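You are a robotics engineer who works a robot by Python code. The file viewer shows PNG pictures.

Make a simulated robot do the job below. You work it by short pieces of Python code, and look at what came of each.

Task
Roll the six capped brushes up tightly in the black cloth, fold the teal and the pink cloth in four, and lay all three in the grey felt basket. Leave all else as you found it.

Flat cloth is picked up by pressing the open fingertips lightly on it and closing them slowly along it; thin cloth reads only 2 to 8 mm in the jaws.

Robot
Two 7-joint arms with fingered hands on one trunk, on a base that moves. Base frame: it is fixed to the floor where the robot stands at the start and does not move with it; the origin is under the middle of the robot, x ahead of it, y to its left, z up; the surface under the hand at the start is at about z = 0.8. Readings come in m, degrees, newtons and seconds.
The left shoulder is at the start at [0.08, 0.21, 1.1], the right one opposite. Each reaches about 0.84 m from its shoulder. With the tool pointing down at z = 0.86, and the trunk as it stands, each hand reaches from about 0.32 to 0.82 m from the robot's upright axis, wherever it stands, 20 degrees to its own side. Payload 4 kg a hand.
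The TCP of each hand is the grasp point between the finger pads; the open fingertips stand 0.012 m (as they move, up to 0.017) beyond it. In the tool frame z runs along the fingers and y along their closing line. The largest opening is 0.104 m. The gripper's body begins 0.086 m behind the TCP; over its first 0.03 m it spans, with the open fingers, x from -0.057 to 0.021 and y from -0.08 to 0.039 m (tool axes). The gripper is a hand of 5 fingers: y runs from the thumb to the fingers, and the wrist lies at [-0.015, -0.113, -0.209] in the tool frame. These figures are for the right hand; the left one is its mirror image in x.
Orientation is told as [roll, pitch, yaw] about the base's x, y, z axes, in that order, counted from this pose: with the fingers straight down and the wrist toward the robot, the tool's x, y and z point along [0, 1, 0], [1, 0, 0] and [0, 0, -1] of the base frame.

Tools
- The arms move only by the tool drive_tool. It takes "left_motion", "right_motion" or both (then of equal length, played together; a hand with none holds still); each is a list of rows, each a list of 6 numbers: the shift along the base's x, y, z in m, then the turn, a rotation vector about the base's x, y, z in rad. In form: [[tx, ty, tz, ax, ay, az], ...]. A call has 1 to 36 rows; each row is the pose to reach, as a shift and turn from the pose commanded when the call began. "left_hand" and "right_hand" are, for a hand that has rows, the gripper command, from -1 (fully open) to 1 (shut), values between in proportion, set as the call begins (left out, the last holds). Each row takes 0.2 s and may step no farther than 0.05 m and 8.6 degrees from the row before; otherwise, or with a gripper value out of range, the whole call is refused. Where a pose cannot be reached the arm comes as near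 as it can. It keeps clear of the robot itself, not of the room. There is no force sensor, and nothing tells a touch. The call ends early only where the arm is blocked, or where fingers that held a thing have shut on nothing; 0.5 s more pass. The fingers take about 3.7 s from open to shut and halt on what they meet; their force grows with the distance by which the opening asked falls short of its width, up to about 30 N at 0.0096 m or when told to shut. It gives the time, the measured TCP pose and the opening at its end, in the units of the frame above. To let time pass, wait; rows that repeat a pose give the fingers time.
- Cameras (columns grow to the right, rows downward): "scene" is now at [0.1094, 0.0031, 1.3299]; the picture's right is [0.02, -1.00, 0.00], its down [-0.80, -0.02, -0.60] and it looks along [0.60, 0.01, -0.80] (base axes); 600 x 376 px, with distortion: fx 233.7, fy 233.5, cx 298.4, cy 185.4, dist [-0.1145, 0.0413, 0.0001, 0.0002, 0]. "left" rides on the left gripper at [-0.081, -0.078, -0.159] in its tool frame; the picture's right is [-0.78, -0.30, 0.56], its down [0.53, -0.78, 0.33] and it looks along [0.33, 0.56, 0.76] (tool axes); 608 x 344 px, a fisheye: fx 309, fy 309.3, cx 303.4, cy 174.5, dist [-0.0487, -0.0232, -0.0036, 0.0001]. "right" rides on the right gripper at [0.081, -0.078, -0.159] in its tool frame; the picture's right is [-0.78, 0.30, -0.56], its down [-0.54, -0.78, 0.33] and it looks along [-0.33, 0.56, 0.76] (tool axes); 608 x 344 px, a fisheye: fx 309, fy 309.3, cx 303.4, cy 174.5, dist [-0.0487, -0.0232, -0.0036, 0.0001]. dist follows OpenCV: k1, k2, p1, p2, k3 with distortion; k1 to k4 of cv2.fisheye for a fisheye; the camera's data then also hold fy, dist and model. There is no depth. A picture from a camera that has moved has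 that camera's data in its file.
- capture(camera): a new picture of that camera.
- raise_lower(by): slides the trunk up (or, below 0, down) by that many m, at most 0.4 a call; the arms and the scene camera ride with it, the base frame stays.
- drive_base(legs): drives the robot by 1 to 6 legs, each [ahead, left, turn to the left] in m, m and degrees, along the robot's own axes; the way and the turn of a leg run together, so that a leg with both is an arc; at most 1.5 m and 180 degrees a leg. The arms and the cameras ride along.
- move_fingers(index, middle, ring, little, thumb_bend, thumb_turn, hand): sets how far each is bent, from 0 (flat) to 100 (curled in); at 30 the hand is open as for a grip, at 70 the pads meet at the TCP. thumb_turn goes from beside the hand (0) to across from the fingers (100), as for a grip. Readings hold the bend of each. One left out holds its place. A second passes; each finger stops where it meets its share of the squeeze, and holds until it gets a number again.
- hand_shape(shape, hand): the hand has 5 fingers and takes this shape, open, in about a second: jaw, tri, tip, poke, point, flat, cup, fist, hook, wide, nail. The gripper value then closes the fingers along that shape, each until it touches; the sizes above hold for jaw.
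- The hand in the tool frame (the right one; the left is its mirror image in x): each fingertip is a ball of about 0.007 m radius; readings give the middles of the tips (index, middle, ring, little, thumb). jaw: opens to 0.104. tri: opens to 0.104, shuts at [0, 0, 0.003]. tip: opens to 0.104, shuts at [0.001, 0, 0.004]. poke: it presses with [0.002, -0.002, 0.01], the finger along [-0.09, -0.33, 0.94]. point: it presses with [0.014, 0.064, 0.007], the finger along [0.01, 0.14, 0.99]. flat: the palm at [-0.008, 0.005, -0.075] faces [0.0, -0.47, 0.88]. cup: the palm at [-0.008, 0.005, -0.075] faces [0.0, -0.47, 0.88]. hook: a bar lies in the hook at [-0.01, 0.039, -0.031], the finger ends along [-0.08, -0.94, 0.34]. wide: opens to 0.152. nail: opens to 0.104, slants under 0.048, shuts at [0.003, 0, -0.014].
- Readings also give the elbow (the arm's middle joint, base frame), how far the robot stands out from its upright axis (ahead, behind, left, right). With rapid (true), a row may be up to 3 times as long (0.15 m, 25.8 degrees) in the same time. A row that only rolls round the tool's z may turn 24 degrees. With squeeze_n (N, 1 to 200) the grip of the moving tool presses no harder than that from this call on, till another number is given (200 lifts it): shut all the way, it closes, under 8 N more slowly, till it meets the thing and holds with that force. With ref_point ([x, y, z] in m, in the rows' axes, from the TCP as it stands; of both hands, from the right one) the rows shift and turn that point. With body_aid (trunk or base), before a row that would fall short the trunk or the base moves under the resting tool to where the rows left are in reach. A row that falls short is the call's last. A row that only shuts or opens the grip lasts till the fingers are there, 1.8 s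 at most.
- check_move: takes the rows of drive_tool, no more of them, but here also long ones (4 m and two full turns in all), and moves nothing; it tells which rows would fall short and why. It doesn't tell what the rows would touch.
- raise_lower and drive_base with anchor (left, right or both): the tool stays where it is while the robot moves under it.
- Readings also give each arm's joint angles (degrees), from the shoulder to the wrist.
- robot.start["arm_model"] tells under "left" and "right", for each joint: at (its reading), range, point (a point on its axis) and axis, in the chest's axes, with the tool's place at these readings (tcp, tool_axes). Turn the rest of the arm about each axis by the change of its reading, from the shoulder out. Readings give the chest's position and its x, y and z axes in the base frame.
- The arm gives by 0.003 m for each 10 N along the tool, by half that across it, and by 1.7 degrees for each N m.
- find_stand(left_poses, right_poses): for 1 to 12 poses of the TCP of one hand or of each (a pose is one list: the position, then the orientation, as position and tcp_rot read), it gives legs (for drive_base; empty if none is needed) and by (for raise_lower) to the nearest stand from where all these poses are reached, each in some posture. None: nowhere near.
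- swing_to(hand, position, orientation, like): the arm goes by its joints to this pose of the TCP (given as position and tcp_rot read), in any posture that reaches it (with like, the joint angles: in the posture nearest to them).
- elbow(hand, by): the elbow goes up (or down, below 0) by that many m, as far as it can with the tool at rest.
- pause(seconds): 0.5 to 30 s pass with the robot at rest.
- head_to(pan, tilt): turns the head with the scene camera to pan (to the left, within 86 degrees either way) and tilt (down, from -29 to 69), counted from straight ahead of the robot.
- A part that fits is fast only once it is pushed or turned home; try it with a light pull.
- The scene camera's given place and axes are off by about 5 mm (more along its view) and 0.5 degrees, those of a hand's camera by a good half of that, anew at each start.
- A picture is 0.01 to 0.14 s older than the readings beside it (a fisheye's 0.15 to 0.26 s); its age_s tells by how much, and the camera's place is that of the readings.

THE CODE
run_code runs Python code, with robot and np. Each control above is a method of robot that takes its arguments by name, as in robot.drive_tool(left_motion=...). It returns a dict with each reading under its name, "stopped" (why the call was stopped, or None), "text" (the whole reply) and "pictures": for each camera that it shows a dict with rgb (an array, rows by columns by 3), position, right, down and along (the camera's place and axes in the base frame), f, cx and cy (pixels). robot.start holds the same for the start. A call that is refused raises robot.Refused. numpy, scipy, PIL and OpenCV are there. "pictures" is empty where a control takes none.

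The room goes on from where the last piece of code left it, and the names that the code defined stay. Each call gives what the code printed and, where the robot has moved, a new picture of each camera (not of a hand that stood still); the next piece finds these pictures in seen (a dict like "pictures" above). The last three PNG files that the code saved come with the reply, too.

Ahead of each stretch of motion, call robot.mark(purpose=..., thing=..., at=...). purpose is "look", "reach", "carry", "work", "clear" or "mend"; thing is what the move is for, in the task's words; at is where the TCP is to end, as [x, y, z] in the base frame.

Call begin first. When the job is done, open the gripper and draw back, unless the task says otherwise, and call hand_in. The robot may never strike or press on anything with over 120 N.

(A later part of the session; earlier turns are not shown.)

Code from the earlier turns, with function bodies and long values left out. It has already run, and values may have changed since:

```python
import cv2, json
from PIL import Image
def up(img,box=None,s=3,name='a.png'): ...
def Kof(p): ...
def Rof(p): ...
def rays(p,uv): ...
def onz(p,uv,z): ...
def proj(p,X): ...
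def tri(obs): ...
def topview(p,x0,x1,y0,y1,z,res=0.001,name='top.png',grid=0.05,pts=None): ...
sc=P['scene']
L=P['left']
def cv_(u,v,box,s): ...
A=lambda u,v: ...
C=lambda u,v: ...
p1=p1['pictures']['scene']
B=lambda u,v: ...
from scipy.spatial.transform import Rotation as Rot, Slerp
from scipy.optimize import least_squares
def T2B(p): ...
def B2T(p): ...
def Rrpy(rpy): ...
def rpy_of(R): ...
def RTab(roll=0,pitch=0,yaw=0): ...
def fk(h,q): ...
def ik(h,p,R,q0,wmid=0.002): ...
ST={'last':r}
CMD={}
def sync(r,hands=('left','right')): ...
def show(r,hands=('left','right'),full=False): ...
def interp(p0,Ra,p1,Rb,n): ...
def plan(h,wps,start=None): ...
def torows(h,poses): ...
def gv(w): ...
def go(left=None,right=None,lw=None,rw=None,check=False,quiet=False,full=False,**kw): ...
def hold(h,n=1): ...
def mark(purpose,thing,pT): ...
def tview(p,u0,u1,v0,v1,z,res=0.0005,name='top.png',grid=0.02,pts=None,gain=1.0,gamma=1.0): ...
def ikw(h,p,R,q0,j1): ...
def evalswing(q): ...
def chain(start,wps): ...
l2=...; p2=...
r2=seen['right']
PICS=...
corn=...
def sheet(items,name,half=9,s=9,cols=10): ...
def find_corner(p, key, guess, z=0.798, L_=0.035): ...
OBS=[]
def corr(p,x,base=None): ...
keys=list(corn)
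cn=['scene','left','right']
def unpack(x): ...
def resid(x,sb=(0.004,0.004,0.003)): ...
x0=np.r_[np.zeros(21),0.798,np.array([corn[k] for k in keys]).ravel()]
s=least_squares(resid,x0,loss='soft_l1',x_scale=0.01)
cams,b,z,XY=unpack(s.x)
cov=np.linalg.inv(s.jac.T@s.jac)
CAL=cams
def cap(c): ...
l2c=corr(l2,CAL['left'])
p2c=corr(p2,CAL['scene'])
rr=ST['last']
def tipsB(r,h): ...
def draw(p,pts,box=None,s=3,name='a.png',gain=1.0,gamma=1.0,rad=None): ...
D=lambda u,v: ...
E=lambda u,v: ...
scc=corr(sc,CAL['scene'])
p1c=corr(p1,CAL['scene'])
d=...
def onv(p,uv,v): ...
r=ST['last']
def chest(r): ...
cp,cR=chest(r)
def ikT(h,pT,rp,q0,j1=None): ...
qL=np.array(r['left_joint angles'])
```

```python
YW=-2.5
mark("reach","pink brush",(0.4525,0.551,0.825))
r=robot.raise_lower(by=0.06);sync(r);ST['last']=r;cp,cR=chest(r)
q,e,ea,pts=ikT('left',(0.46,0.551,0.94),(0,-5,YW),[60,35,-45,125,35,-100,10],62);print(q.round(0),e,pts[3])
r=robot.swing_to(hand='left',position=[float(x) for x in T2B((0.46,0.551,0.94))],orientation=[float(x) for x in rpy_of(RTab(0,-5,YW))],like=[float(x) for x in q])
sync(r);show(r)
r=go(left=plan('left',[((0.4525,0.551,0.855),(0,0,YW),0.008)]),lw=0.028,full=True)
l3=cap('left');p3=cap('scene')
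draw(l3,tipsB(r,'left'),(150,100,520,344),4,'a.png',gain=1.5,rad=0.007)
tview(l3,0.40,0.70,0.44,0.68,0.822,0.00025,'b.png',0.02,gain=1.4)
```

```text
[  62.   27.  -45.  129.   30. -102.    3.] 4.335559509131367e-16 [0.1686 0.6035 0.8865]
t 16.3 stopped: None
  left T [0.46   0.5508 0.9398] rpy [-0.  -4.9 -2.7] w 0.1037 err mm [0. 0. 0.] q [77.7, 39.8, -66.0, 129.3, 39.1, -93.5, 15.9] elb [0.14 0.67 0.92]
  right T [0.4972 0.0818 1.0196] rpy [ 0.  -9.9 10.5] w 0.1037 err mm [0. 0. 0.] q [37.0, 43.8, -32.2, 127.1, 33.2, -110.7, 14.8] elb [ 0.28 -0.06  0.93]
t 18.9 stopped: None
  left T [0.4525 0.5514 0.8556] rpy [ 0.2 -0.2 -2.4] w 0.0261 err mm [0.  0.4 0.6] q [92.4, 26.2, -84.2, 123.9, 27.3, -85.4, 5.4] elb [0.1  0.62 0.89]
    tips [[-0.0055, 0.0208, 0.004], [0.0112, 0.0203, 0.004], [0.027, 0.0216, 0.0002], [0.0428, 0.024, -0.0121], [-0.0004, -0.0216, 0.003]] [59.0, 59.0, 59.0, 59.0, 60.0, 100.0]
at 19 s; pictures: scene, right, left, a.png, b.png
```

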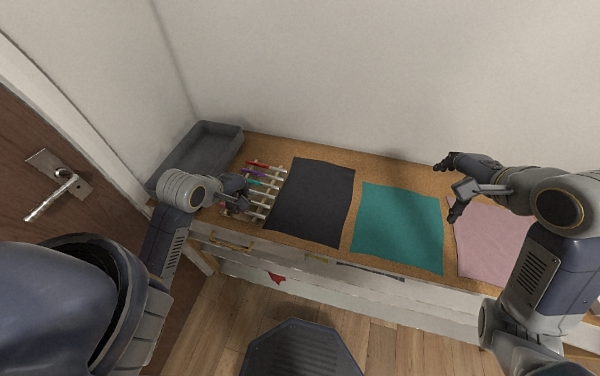

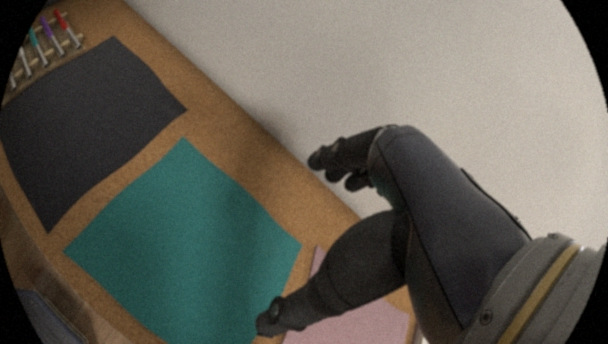

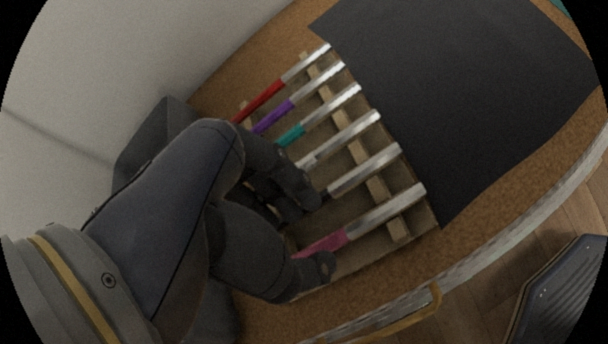

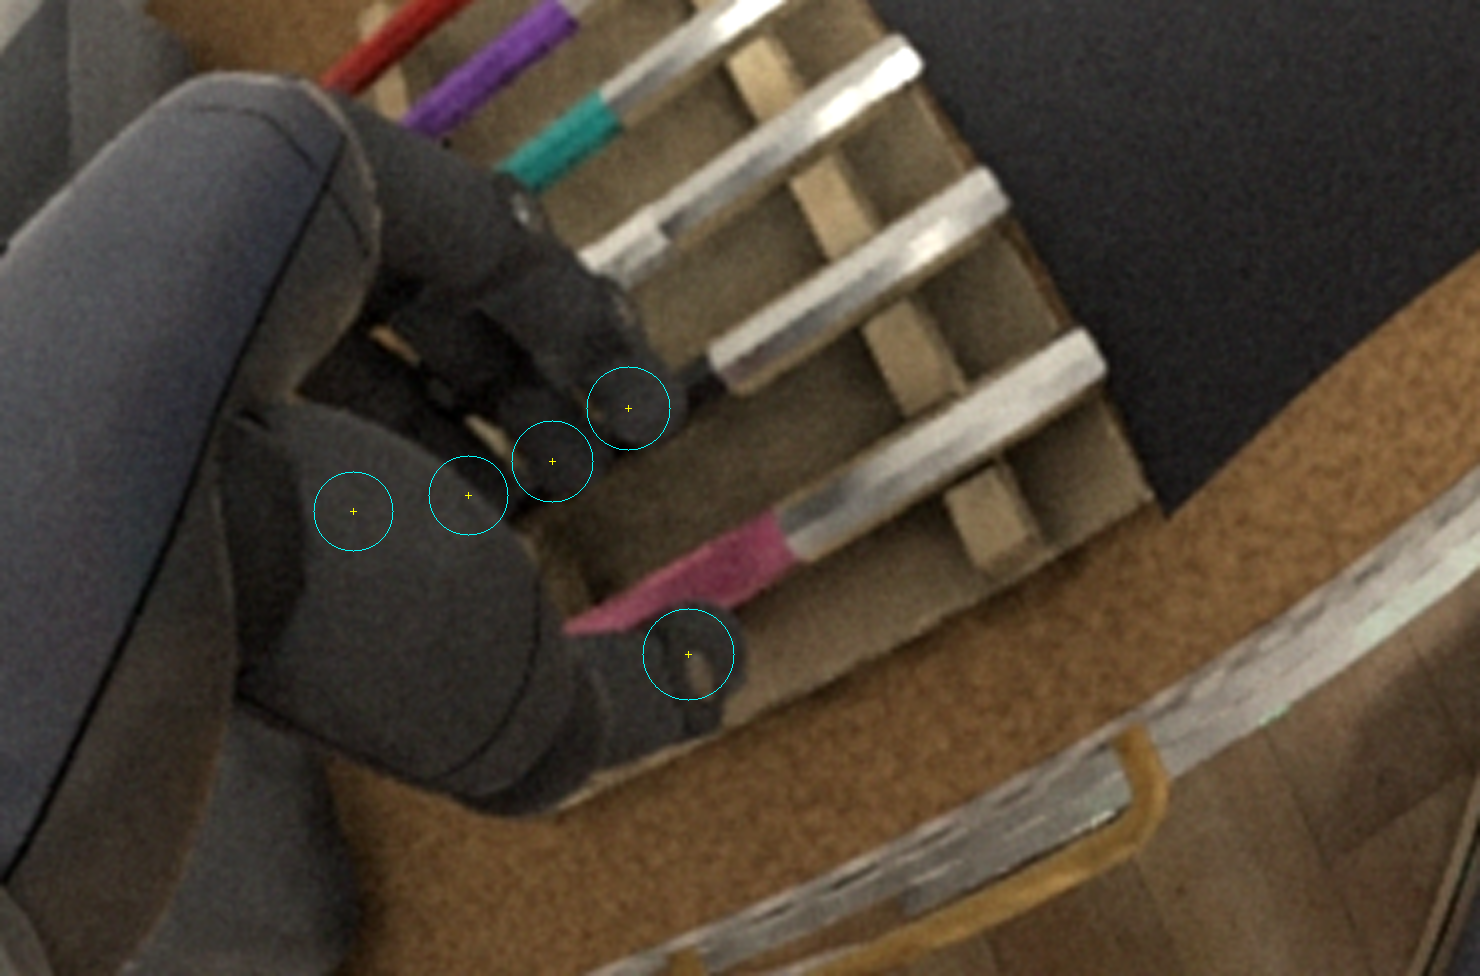

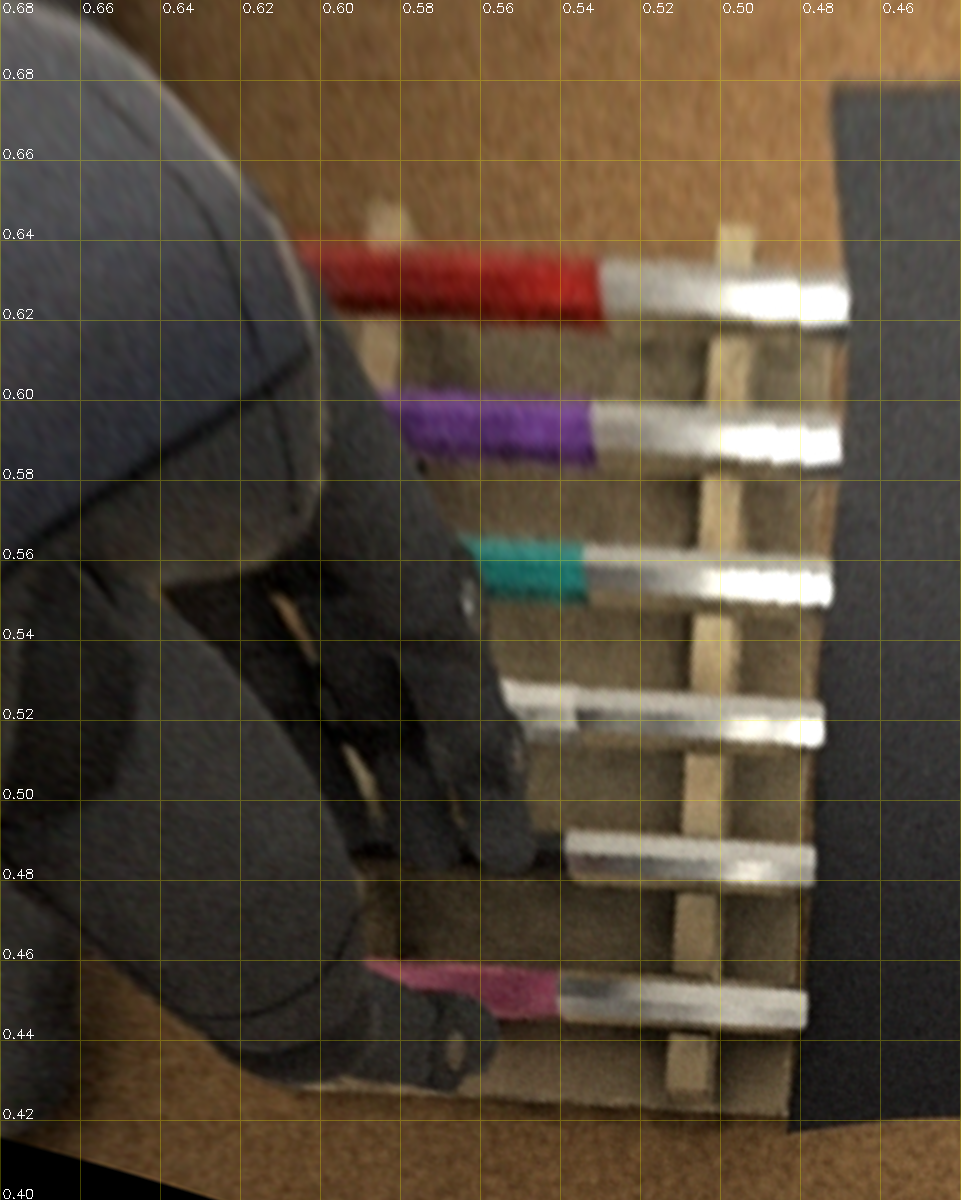

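```python
BR={'pink':(0.4512,0.541),'black':(0.4868,0.538),'white':(0.5228,0.536),'teal':(0.5583,0.534),'purple':(0.5938,0.532),'red':(0.6292,0.530)}
ZG=0.8255
u,v=BR['pink'];v+=0.009
r=go(left=plan('left',[((u,v,ZG),(0,0,YW),0.008)]),lw=0.022,full=True)
r=go(left=hold('left'),lw=0,squeeze_n=8,full=True)
l4=cap('left')
mark("carry","pink brush",(0.506,0.368,0.813))
r=go(left=plan('left',[((u,v,0.85),None,0.012)]),full=True)
l5=cap('left')
a=draw(l4,None,(200,130,470,330),4,None,gain=1.5);b=draw(l5,None,(200,130,470,330),4,None,gain=1.5)
Image.fromarray(np.hstack([a,b])).save('a.png')
```

```text
t 20.0 stopped: None
  left T [0.4512 0.55   0.827 ] rpy [ 0.2 -0.4 -2.4] w 0.0239 err mm [-0.  -0.   1.5] q [102.8, 22.0, -94.8, 121.6, 23.7, -79.9, 1.3] elb [0.08 0.6  0.88]
    tips [[-0.0056, 0.0184, 0.0039], [0.0115, 0.019, 0.0032], [0.0267, 0.019, 0.0001], [0.0429, 0.0218, -0.0118], [0.0003, -0.0186, 0.0036]] [62.0, 62.0, 61.0, 61.0, 60.0, 100.0]
t 21.7 stopped: None
  left T [0.4512 0.5499 0.8264] rpy [ 0.1 -0.2 -2.5] w 0.007 err mm [-0.  -0.1  0.9] q [102.7, 22.0, -94.7, 121.5, 23.9, -80.0, 1.3] elb [0.08 0.6  0.88]
    tips [[-0.0063, 0.0083, 0.0044], [0.0108, 0.0089, 0.0042], [0.0282, 0.0078, 0.0008], [0.0422, 0.005, -0.0123], [0.0007, -0.0129, 0.0018]] [68.0, 68.0, 69.0, 71.0, 65.0, 100.0]
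t 23.2 stopped: None
  left T [0.4513 0.5505 0.8498] rpy [ 0.1 -0.2 -2.4] w 0.0072 err mm [ 0.1  0.5 -0.2] q [94.5, 24.4, -85.9, 123.7, 26.1, -84.8, 3.8] elb [0.09 0.61 0.89]
    tips [[-0.0063, 0.0083, 0.0044], [0.0108, 0.0089, 0.0042], [0.0278, 0.0083, 0.0], [0.0422, 0.005, -0.0123], [0.0007, -0.0129, 0.0018]] [69.0, 68.0, 70.0, 71.0, 65.0, 100.0]
at 23 s; pictures: scene, left
```

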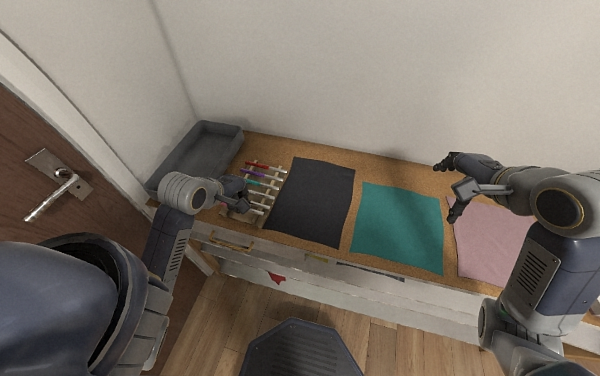

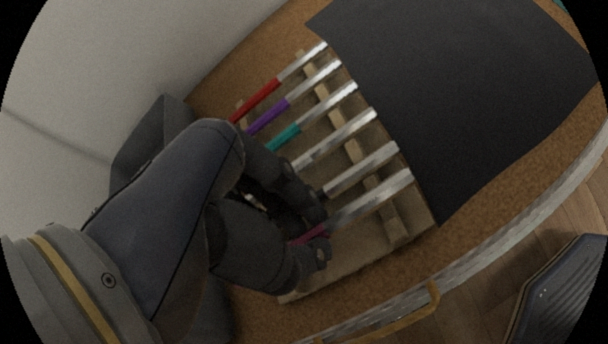

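```python
r=ST['last']
def toolpts(r,h,pts): return np.array(r[h+'_position'])+np.array(pts)@Rrpy(r[h+'_tcp_rot']).T
ax=toolpts(r,'left',[[x,-0.002,0.004] for x in (-0.07,-0.05,-0.03,-0.009)])
a=draw(l4,None,(240,130,440,290),4,None,gain=1.5);b=draw(l5,ax,(240,130,440,290),4,None,gain=1.5)
Image.fromarray(np.hstack([a,b])).save('a.png')
tview(p2c,0.38,0.76,0.22,0.52,0.7986,0.0004,'b.png',0.02,gain=1.2)
```

```text
at 23 s; pictures: a.png, b.png
```

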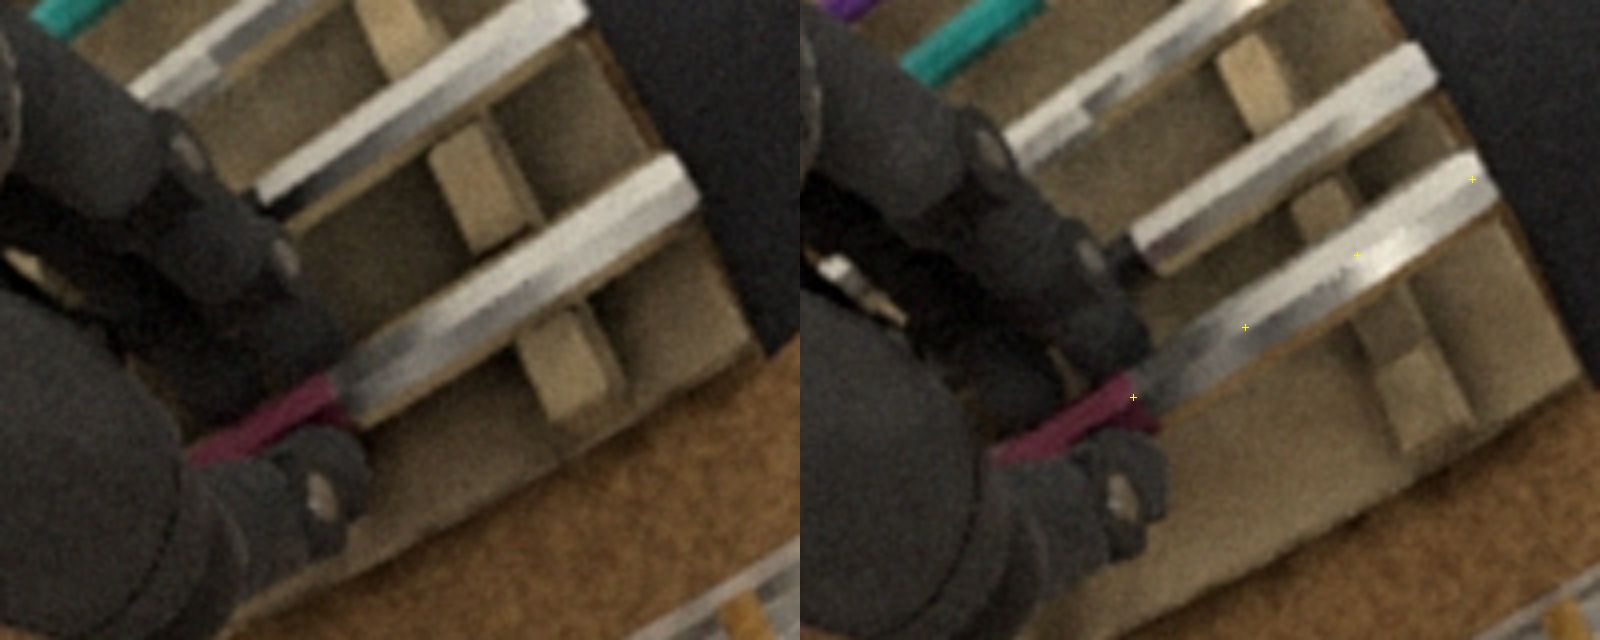

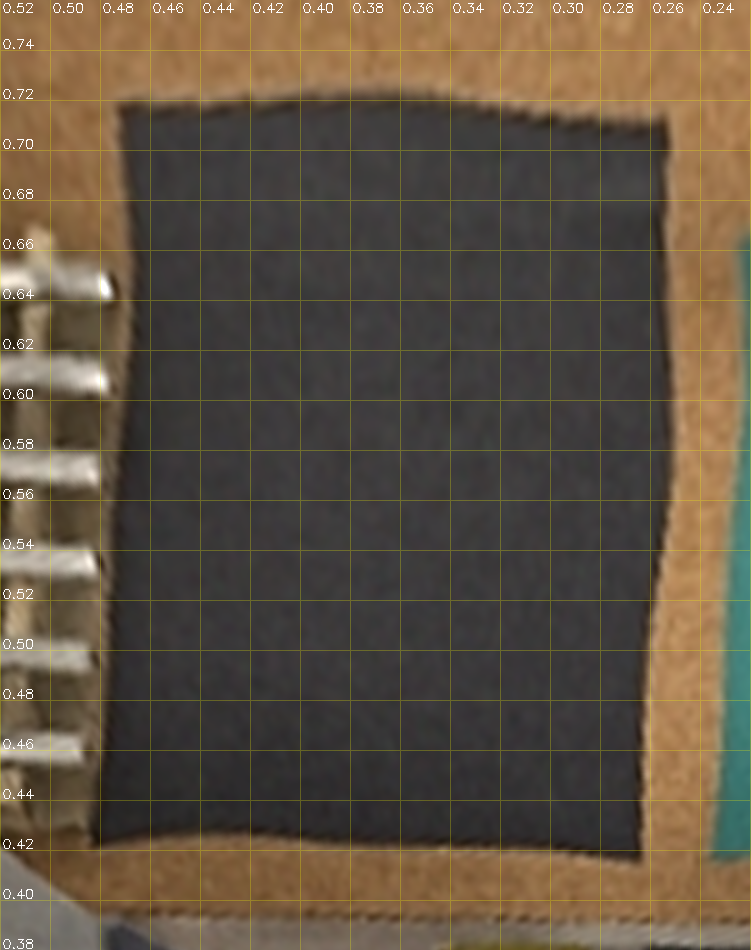

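```python
def bez(h,ctrl,rp=None,step=0.03,ease=True,start=None,nmin=2):
    """smooth path through a Bezier control polygon (table frame), easing at both ends"""
    p0,Ra=start or CMD[h];C_=np.array([B2T(p0)]+[np.array(c,float) for c in ctrl])
    t=np.linspace(0,1,200)[:,None];Q=[c*np.ones_like(t) for c in C_]
    while len(Q)>1: Q=[(1-t)*a+t*b for a,b in zip(Q[:-1],Q[1:])]
    Q=Q[0];sl=np.r_[0,np.cumsum(np.linalg.norm(np.diff(Q,axis=0),axis=1))]
    Rb=Ra if rp is None else RTab(*rp);rv=Rot.from_matrix(Rb@Ra.T).as_rotvec()
    k=1.3 if ease else 1
    n=max(nmin,int(np.ceil(k*sl[-1]/step)),int(np.ceil(k*np.degrees(np.linalg.norm(rv))/8.2)))
    out=[]
    for i in range(1,n+1):
        s=i/n
        if ease: s=0.4*s+0.6*(3*s*s-2*s**3)
        p=np.array([np.interp(s*sl[-1],sl,Q[:,j]) for j in range(3)])
        out.append((T2B(p),Rot.from_rotvec(rv*s).as_matrix()@Ra))
    return out
VC=0.365
tp=(0.501,VC,0.8125)
mark("carry","pink brush",tp)
r=go(left=bez('left',[(0.47,0.50,0.87),(tp[0],tp[1],0.88),tp],None,0.035)+[(T2B(tp),CMD['left'][1])])
l6=cap('left')
mark("clear","pink brush",(tp[0],tp[1],0.83))
r=go(left=hold('left',2),lw=0.022,full=True)
l7=cap('left')
a=draw(l6,None,(240,130,440,290),4,None,gain=1.5);b=draw(l7,None,(240,130,440,290),4,None,gain=1.5)
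Image.fromarray(np.hstack([a,b])).save('a.png')
tview(l7,0.40,0.60,0.24,0.50,0.8045,0.0003,'b.png',0.02,gain=1.5)
```

```text
t 25.6 stopped: None
  left T [0.5009 0.3646 0.812 ] rpy [-0.1 -0.2 -2.3] w 0.0072 err mm [-0.1 -0.4 -0.5] q [41.2, 27.6, -79.3, 109.6, 3.5, -84.8, 42.0] elb [0.21 0.59 0.89]
t 26.7 stopped: None
  left T [0.5009 0.3646 0.8122] rpy [-0.1 -0.2 -2.3] w 0.0207 err mm [-0.1 -0.4 -0.3] q [41.3, 27.6, -79.3, 109.6, 3.6, -84.9, 42.0] elb [0.21 0.59 0.89]
    tips [[-0.0066, 0.0181, 0.0042], [0.0113, 0.0181, 0.0044], [0.0277, 0.0186, -0.0002], [0.0436, 0.0217, -0.0119], [0.0004, -0.0189, 0.0033]] [61.0, 62.0, 61.0, 61.0, 62.0, 100.0]
at 27 s; pictures: scene, left, a.png, b.png
```

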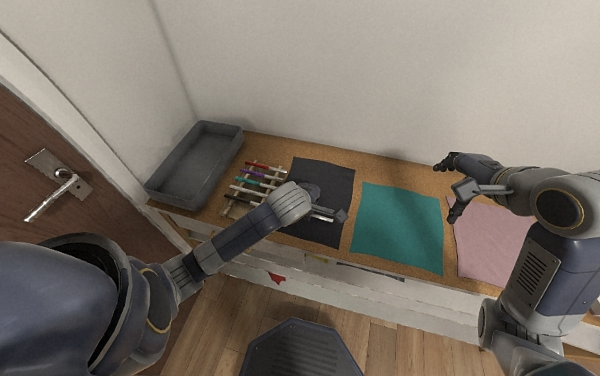

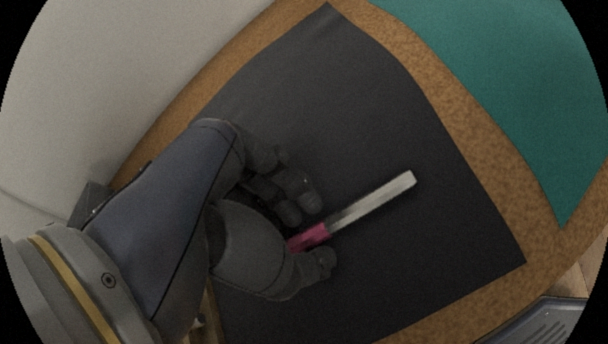

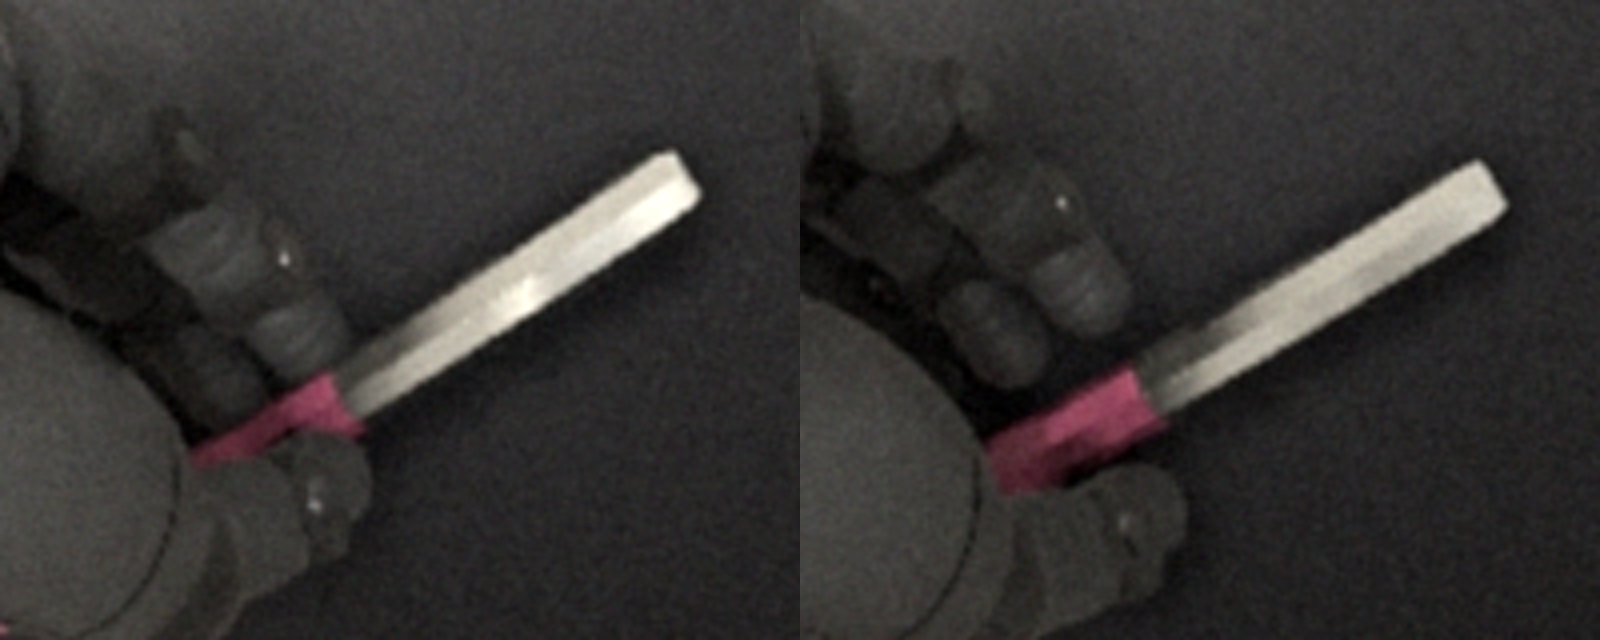

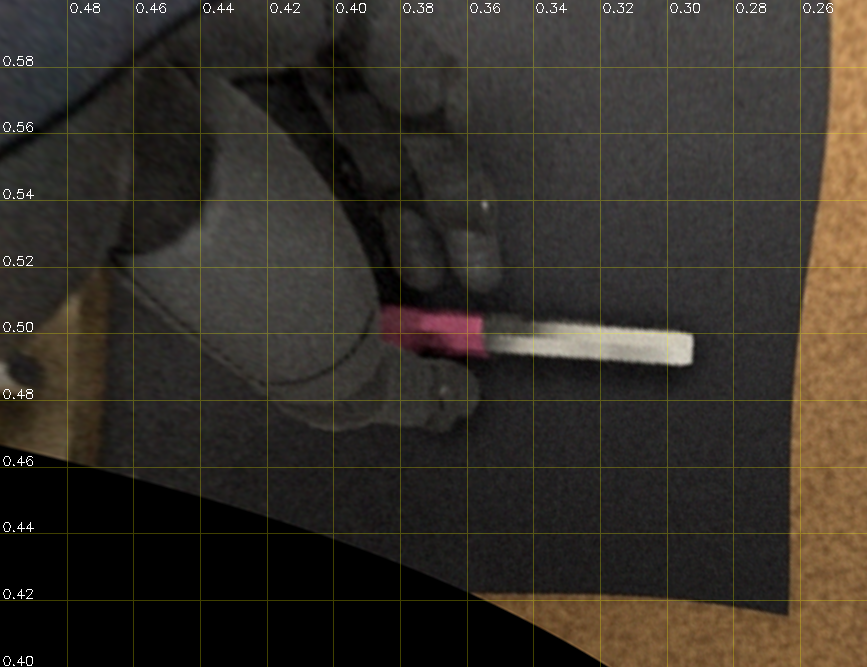

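```python
def fetch(name,tp,zarc=0.885):
    u,v=BR[name];v+=0.009;u+=0.0005
    c=B2T(CMD['left'][0])
    mark("reach",name+" brush",(u,v,ZG))
    ps=bez('left',[(c[0],c[1],zarc-0.01),(c[0],c[1],zarc),(u,v,zarc+0.01),(u,v,zarc),(u,v,0.845)],(0,0,YW),0.04)
    ps+=plan('left',[((u,v,ZG),None,0.008)],start=ps[-1])
    r=go(left=ps,lw=0.0215)
    if r['stopped']: return r
    r=go(left=hold('left'),lw=0,squeeze_n=8,full=True)
    if r['stopped'] or not 0.004<r['left_grip_width']<0.013: print('GRIP?');return r
    mark("carry",name+" brush",tp)
    ps=bez('left',[(u,v,zarc-0.01),(u,v,zarc),(tp[0],tp[1],zarc+0.005),(tp[0],tp[1],zarc-0.01),tp],None,0.035)
    r=go(left=ps+[ps[-1]])
    return r
def look_l(n=''):
    l=cap('left')
    a=draw(l,None,(250,120,450,290),4,None,gain=1.5)
    b=tview(l,0.44,0.576,0.26,0.42,0.8045,0.0002,'t.png',0.01,gain=1.5);b=np.array(Image.open('t.png'))
    h_=min(a.shape[0],b.shape[0]);Image.fromarray(np.hstack([a[:h_],b[:h_]])).save('a%s.png'%n)
    import os;os.remove('t.png')
    return l
r=fetch('black',(0.5140,0.368,0.8215))
l=look_l()
```

```text
t 29.4 stopped: None
  left T [0.4876 0.5472 0.8273] rpy [ 0.1 -0.2 -2.4] w 0.0213 err mm [0.3 0.2 1.8] q [82.2, 21.5, -76.6, 115.2, 22.3, -81.0, 2.1] elb [0.12 0.6  0.88]
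t 30.7 stopped: None
  left T [0.487  0.5473 0.8261] rpy [ 0.1  0.  -2.4] w 0.006 err mm [-0.3  0.3  0.6] q [82.2, 21.5, -76.7, 115.1, 22.2, -81.0, 2.0] elb [0.12 0.6  0.88]
    tips [[-0.0058, 0.0097, 0.0045], [0.0111, 0.0103, 0.0035], [0.0264, 0.0085, 0.0006], [0.0432, 0.0074, -0.0117], [0.0, -0.0106, 0.0033]] [67.0, 68.0, 69.0, 70.0, 68.0, 100.0]
t 33.2 stopped: None
  left T [0.5137 0.3677 0.8221] rpy [-0.1 -0.1 -2.3] w 0.0068 err mm [-0.3 -0.3  0.6] q [38.1, 30.5, -75.2, 108.3, 6.5, -85.8, 41.7] elb [0.23 0.6  0.9 ]
at 33 s; pictures: scene, left, a.png
```

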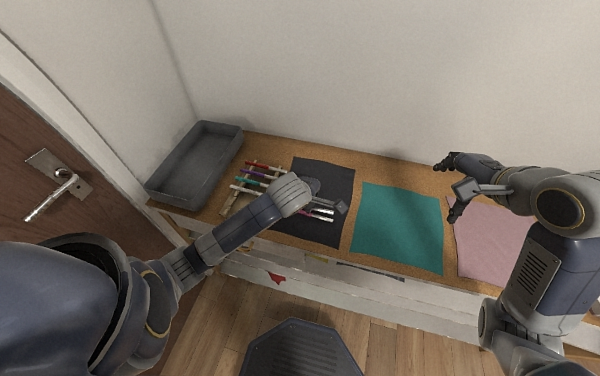

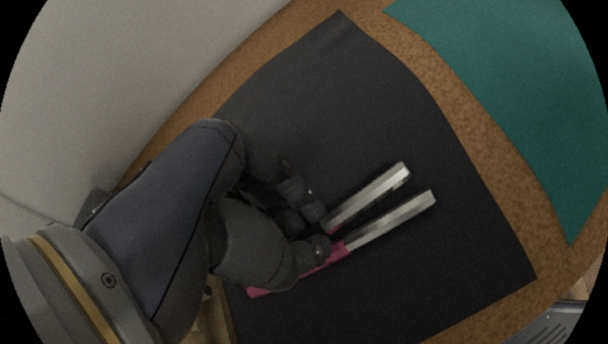

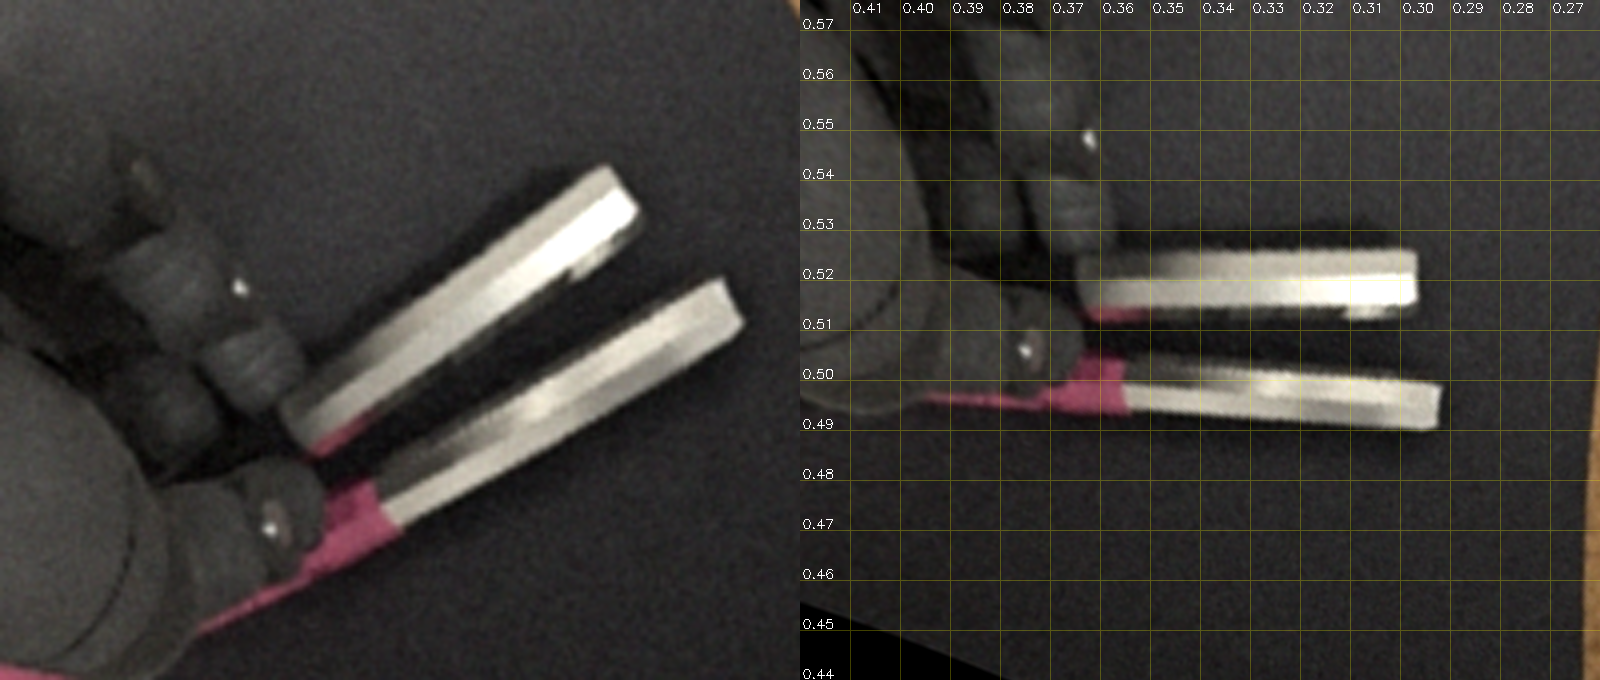

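```python
r=go(left=plan('left',[((0.5130,0.368,0.8205),(0,0,YW-3.5),0.01,2)]))
mark("clear","black brush",(0.513,0.368,0.8205))
r=go(left=hold('left',2),lw=0.0215)
l=look_l()
```

```text
t 33.9 stopped: None
  left T [0.5132 0.3684 0.8218] rpy [-0.2  0.  -5.5] w 0.0072 err mm [0.2 0.4 1.3] q [40.0, 30.6, -75.7, 108.6, 8.8, -84.1, 38.0] elb [0.22 0.6  0.9 ]
t 35.6 stopped: None
  left T [0.5129 0.3684 0.8207] rpy [-0.1  0.1 -5.5] w 0.023 err mm [-0.1  0.4  0.2] q [40.1, 30.4, -75.9, 108.5, 8.7, -84.0, 37.9] elb [0.22 0.6  0.9 ]
at 36 s; pictures: scene, left, a.png
```

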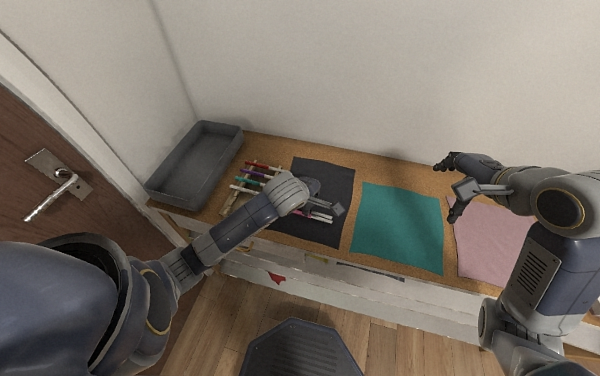

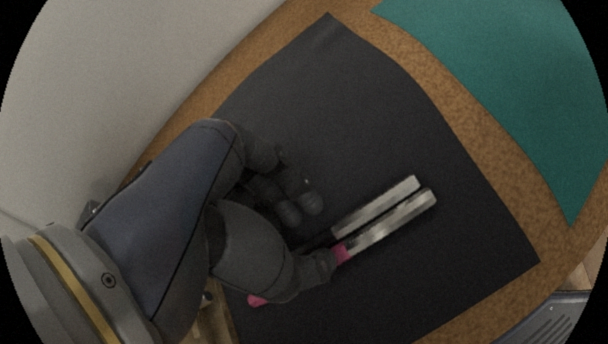

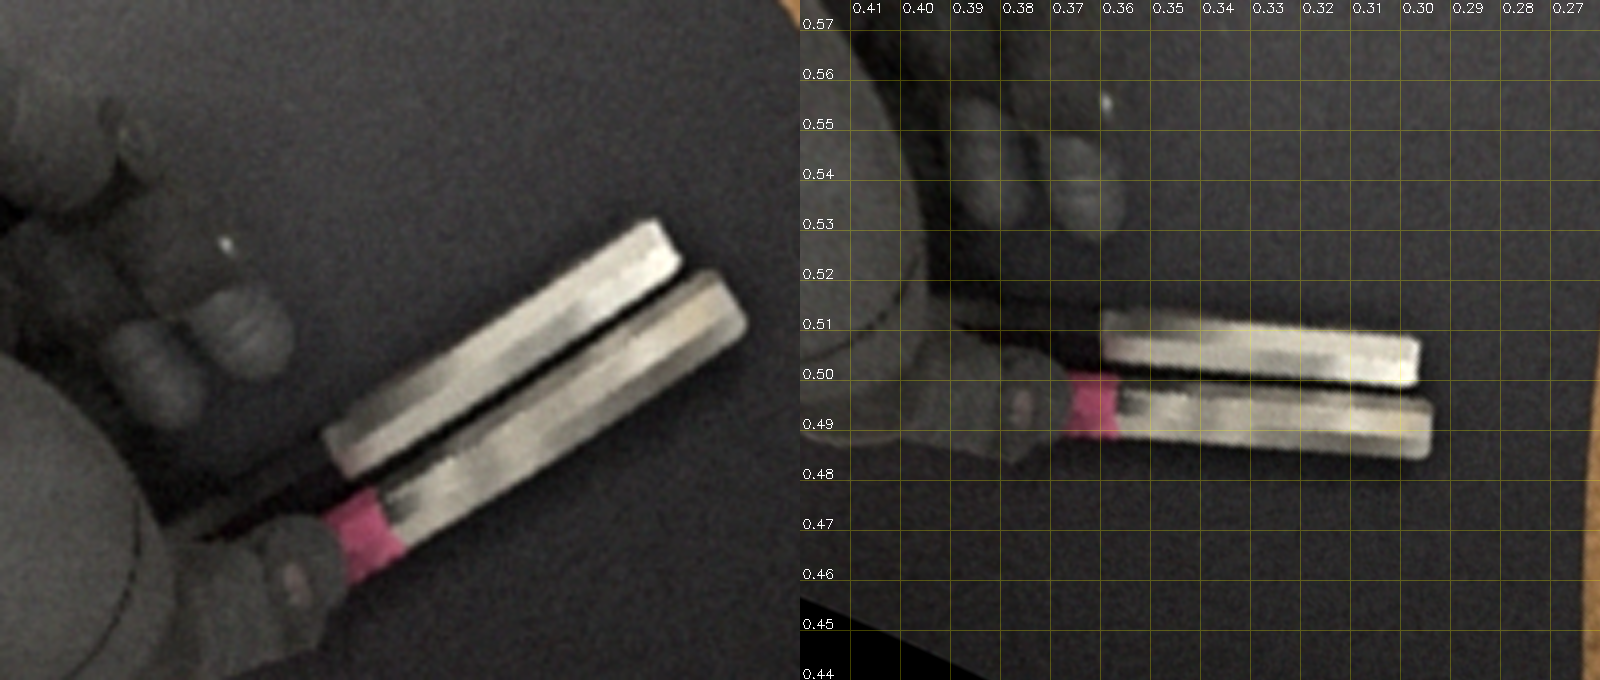

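```python
r=fetch('white',(0.5225,0.368,0.8235))
l=look_l()
```

```text
t 38.4 stopped: None
  left T [0.5234 0.5452 0.8271] rpy [ 0.2 -0.3 -2.5] w 0.0217 err mm [0.1 0.2 1.6] q [70.4, 28.2, -70.3, 108.4, 24.3, -78.3, 7.5] elb [0.15 0.62 0.89]
t 39.7 stopped: None
  left T [0.5231 0.5451 0.8258] rpy [ 0.2  0.  -2.6] w 0.007 err mm [-0.2  0.1  0.3] q [70.4, 28.2, -70.4, 108.2, 24.3, -78.4, 7.4] elb [0.15 0.62 0.89]
    tips [[-0.0052, 0.0099, 0.0044], [0.0116, 0.0097, 0.0033], [0.0285, 0.0078, 0.0012], [0.0428, 0.007, -0.0119], [0.0003, -0.0114, 0.0023]] [68.0, 68.0, 69.0, 70.0, 67.0, 100.0]
t 42.3 stopped: None
  left T [0.5222 0.3685 0.8231] rpy [-0.1 -0.1 -2.4] w 0.0073 err mm [-0.3  0.5 -0.4] q [36.8, 31.6, -73.6, 106.8, 7.5, -85.2, 41.3] elb [0.23 0.6  0.9 ]
at 42 s; pictures: scene, left, a.png
```

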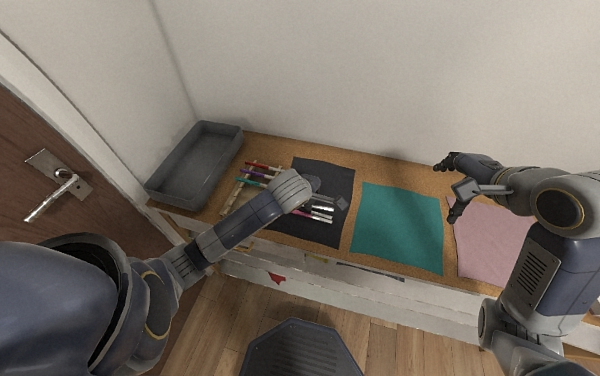

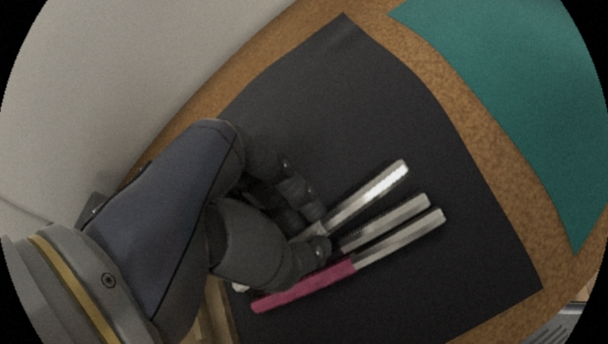

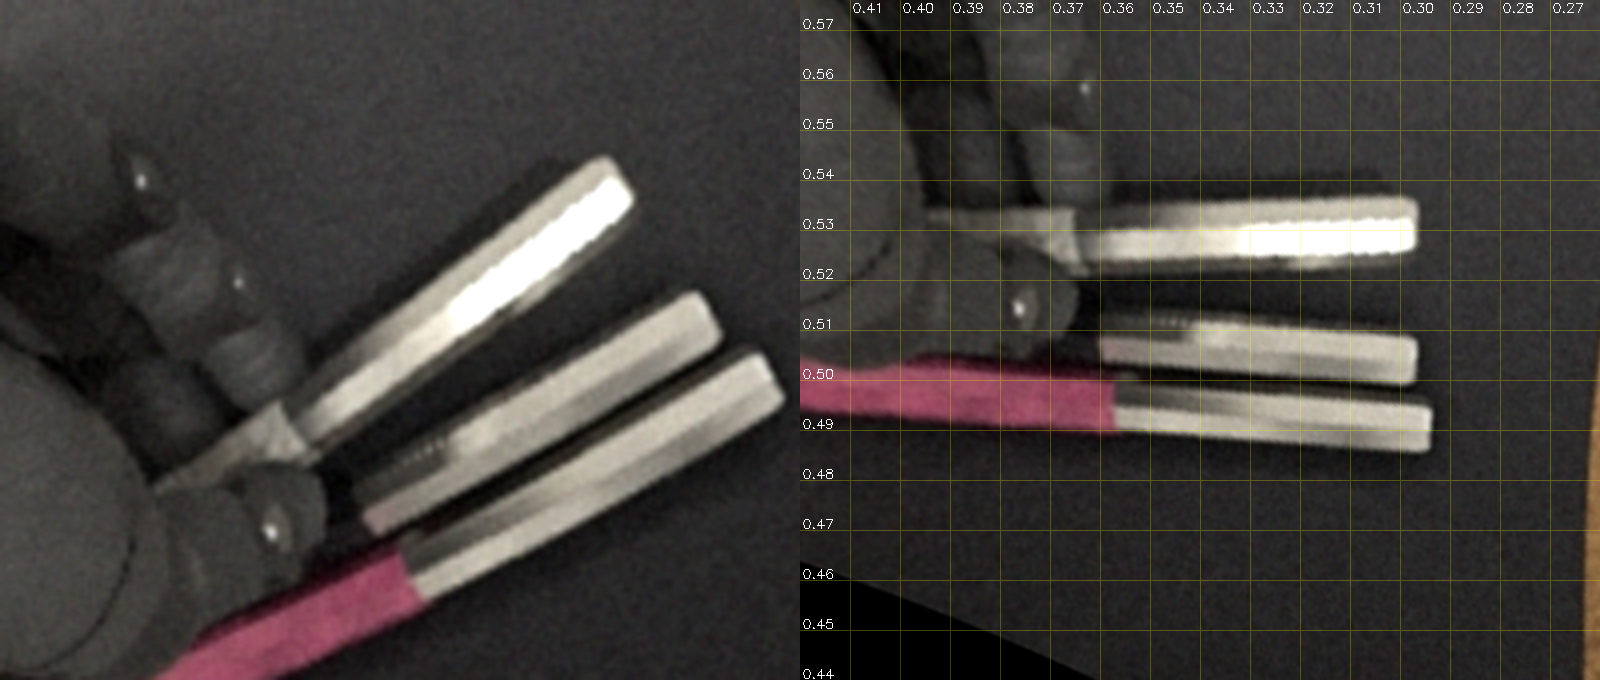

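```python
r=go(left=plan('left',[((0.5215,0.368,0.8230),(0,0,YW-5.5),0.01,2)]))
mark("clear","white brush",(0.5215,0.368,0.823))
r=go(left=hold('left',2),lw=0.0215)
l=look_l()
```

```text
t 42.9 stopped: None
  left T [0.5219 0.3685 0.8225] rpy [ 0.1  0.1 -7.6] w 0.0074 err mm [ 0.4  0.5 -0.5] q [39.4, 32.5, -75.1, 107.0, 11.3, -82.7, 36.3] elb [0.23 0.6  0.9 ]
t 44.3 stopped: None
  left T [0.5219 0.3684 0.8226] rpy [ 0.   0.1 -7.5] w 0.0211 err mm [ 0.4  0.4 -0.4] q [39.3, 32.5, -75.0, 107.0, 11.3, -82.7, 36.4] elb [0.23 0.6  0.9 ]
at 44 s; pictures: scene, left, a.png
```

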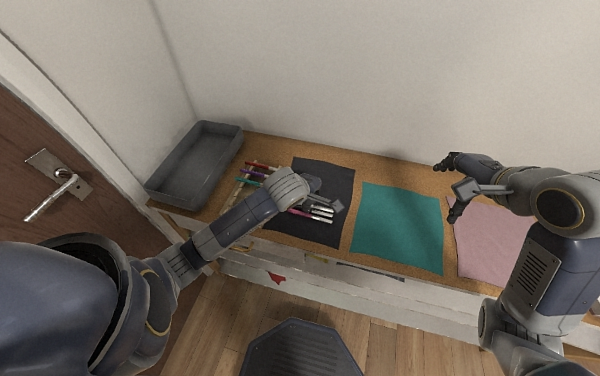

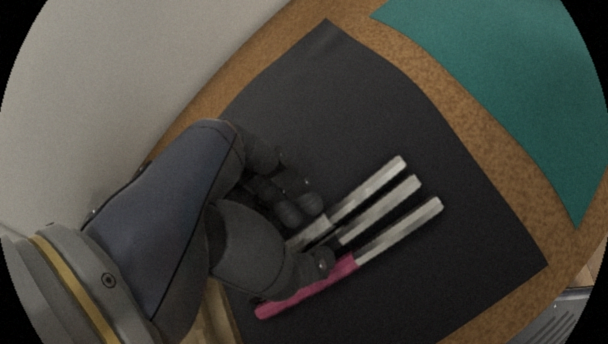

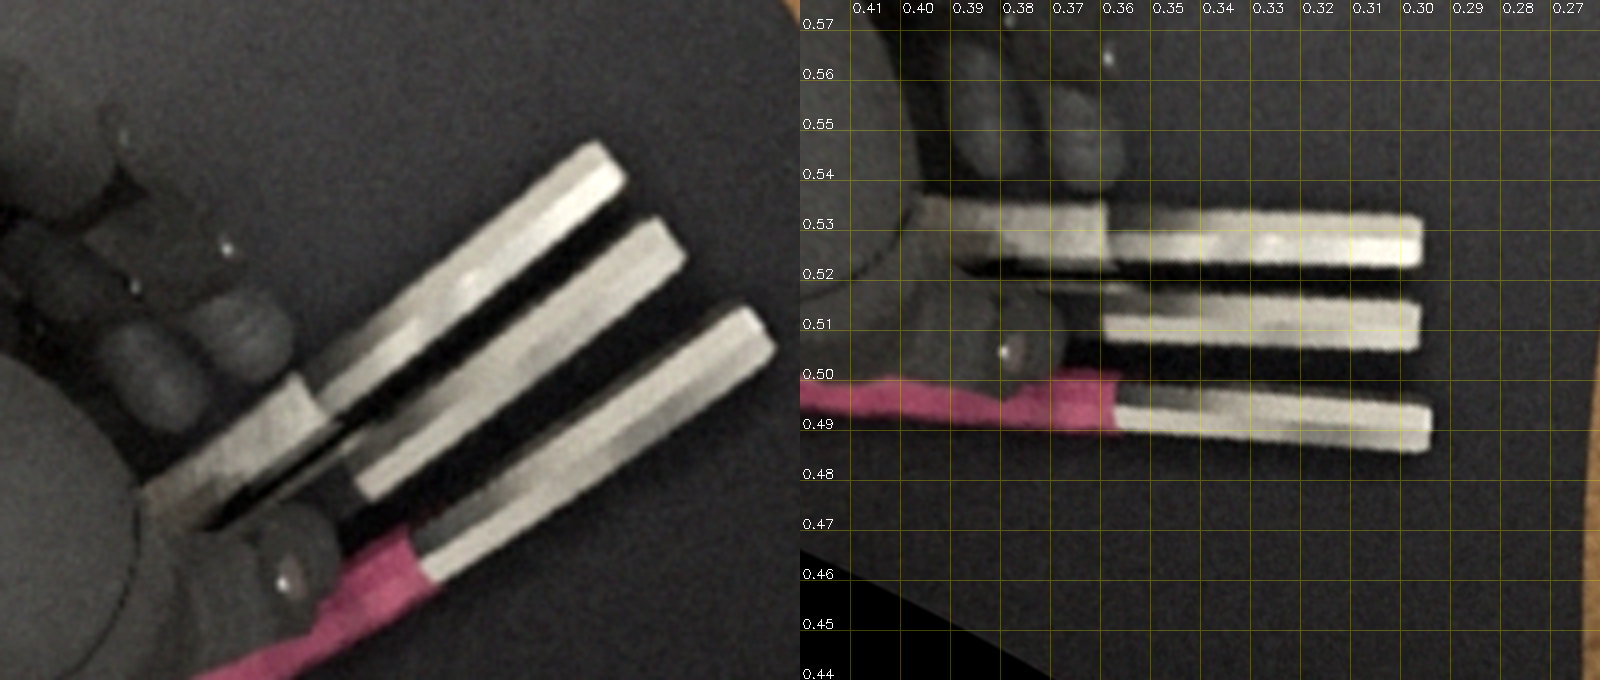

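```python
def fetch(name,tp,yaw=YW-4.5,zarc=0.885):
    u,v=BR[name];v+=0.009;u+=0.0005
    c=B2T(CMD['left'][0])
    mark("reach",name+" brush",(u,v,ZG))
    ps=bez('left',[(c[0],c[1],zarc-0.01),(c[0],c[1],zarc),(u,v,zarc+0.01),(u,v,zarc),(u,v,0.845)],(0,0,YW),0.04)
    ps+=plan('left',[((u,v,ZG),None,0.008)],start=ps[-1])
    r=go(left=ps,lw=0.0215)
    if r['stopped']: return r
    r=go(left=hold('left'),lw=0,squeeze_n=8,full=True)
    if r['stopped'] or not 0.004<r['left_grip_width']<0.013: print('GRIP?');return r
    mark("carry",name+" brush",tp)
    ps=bez('left',[(u,v,zarc-0.01),(u,v,zarc),(tp[0],tp[1],zarc+0.005),(tp[0],tp[1],zarc-0.01),tp],(0,0,yaw),0.035)
    r=go(left=ps+[ps[-1]])
    return r
r=fetch('teal',(0.5055,0.368,0.8240))
l=look_l()
```

```text
t 47.0 stopped: None
  left T [0.5584 0.5437 0.8269] rpy [ 0.3 -0.4 -2.4] w 0.0213 err mm [-0.4  0.7  1.4] q [61.6, 33.5, -66.0, 101.3, 25.7, -75.8, 10.7] elb [0.18 0.64 0.91]
t 48.5 stopped: None
  left T [0.5586 0.5434 0.8254] rpy [ 0.3 -0.1 -2.5] w 0.005 err mm [-0.2  0.4 -0.1] q [61.5, 33.6, -66.0, 101.1, 25.8, -75.8, 10.8] elb [0.18 0.64 0.91]
    tips [[-0.0061, 0.009, 0.0045], [0.0108, 0.0098, 0.0034], [0.0276, 0.0073, -0.0005], [0.043, 0.0051, -0.0117], [0.0005, -0.0134, 0.0032]] [68.0, 68.0, 70.0, 71.0, 67.0, 100.0]
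t 51.6 stopped: None
  left T [0.5058 0.3684 0.824 ] rpy [-0.1  0.1 -6.9] w 0.005 err mm [0.3 0.4 0. ] q [41.6, 30.1, -77.1, 110.2, 9.2, -84.4, 36.6] elb [0.22 0.6  0.9 ]
at 52 s; pictures: scene, left, a.png
```

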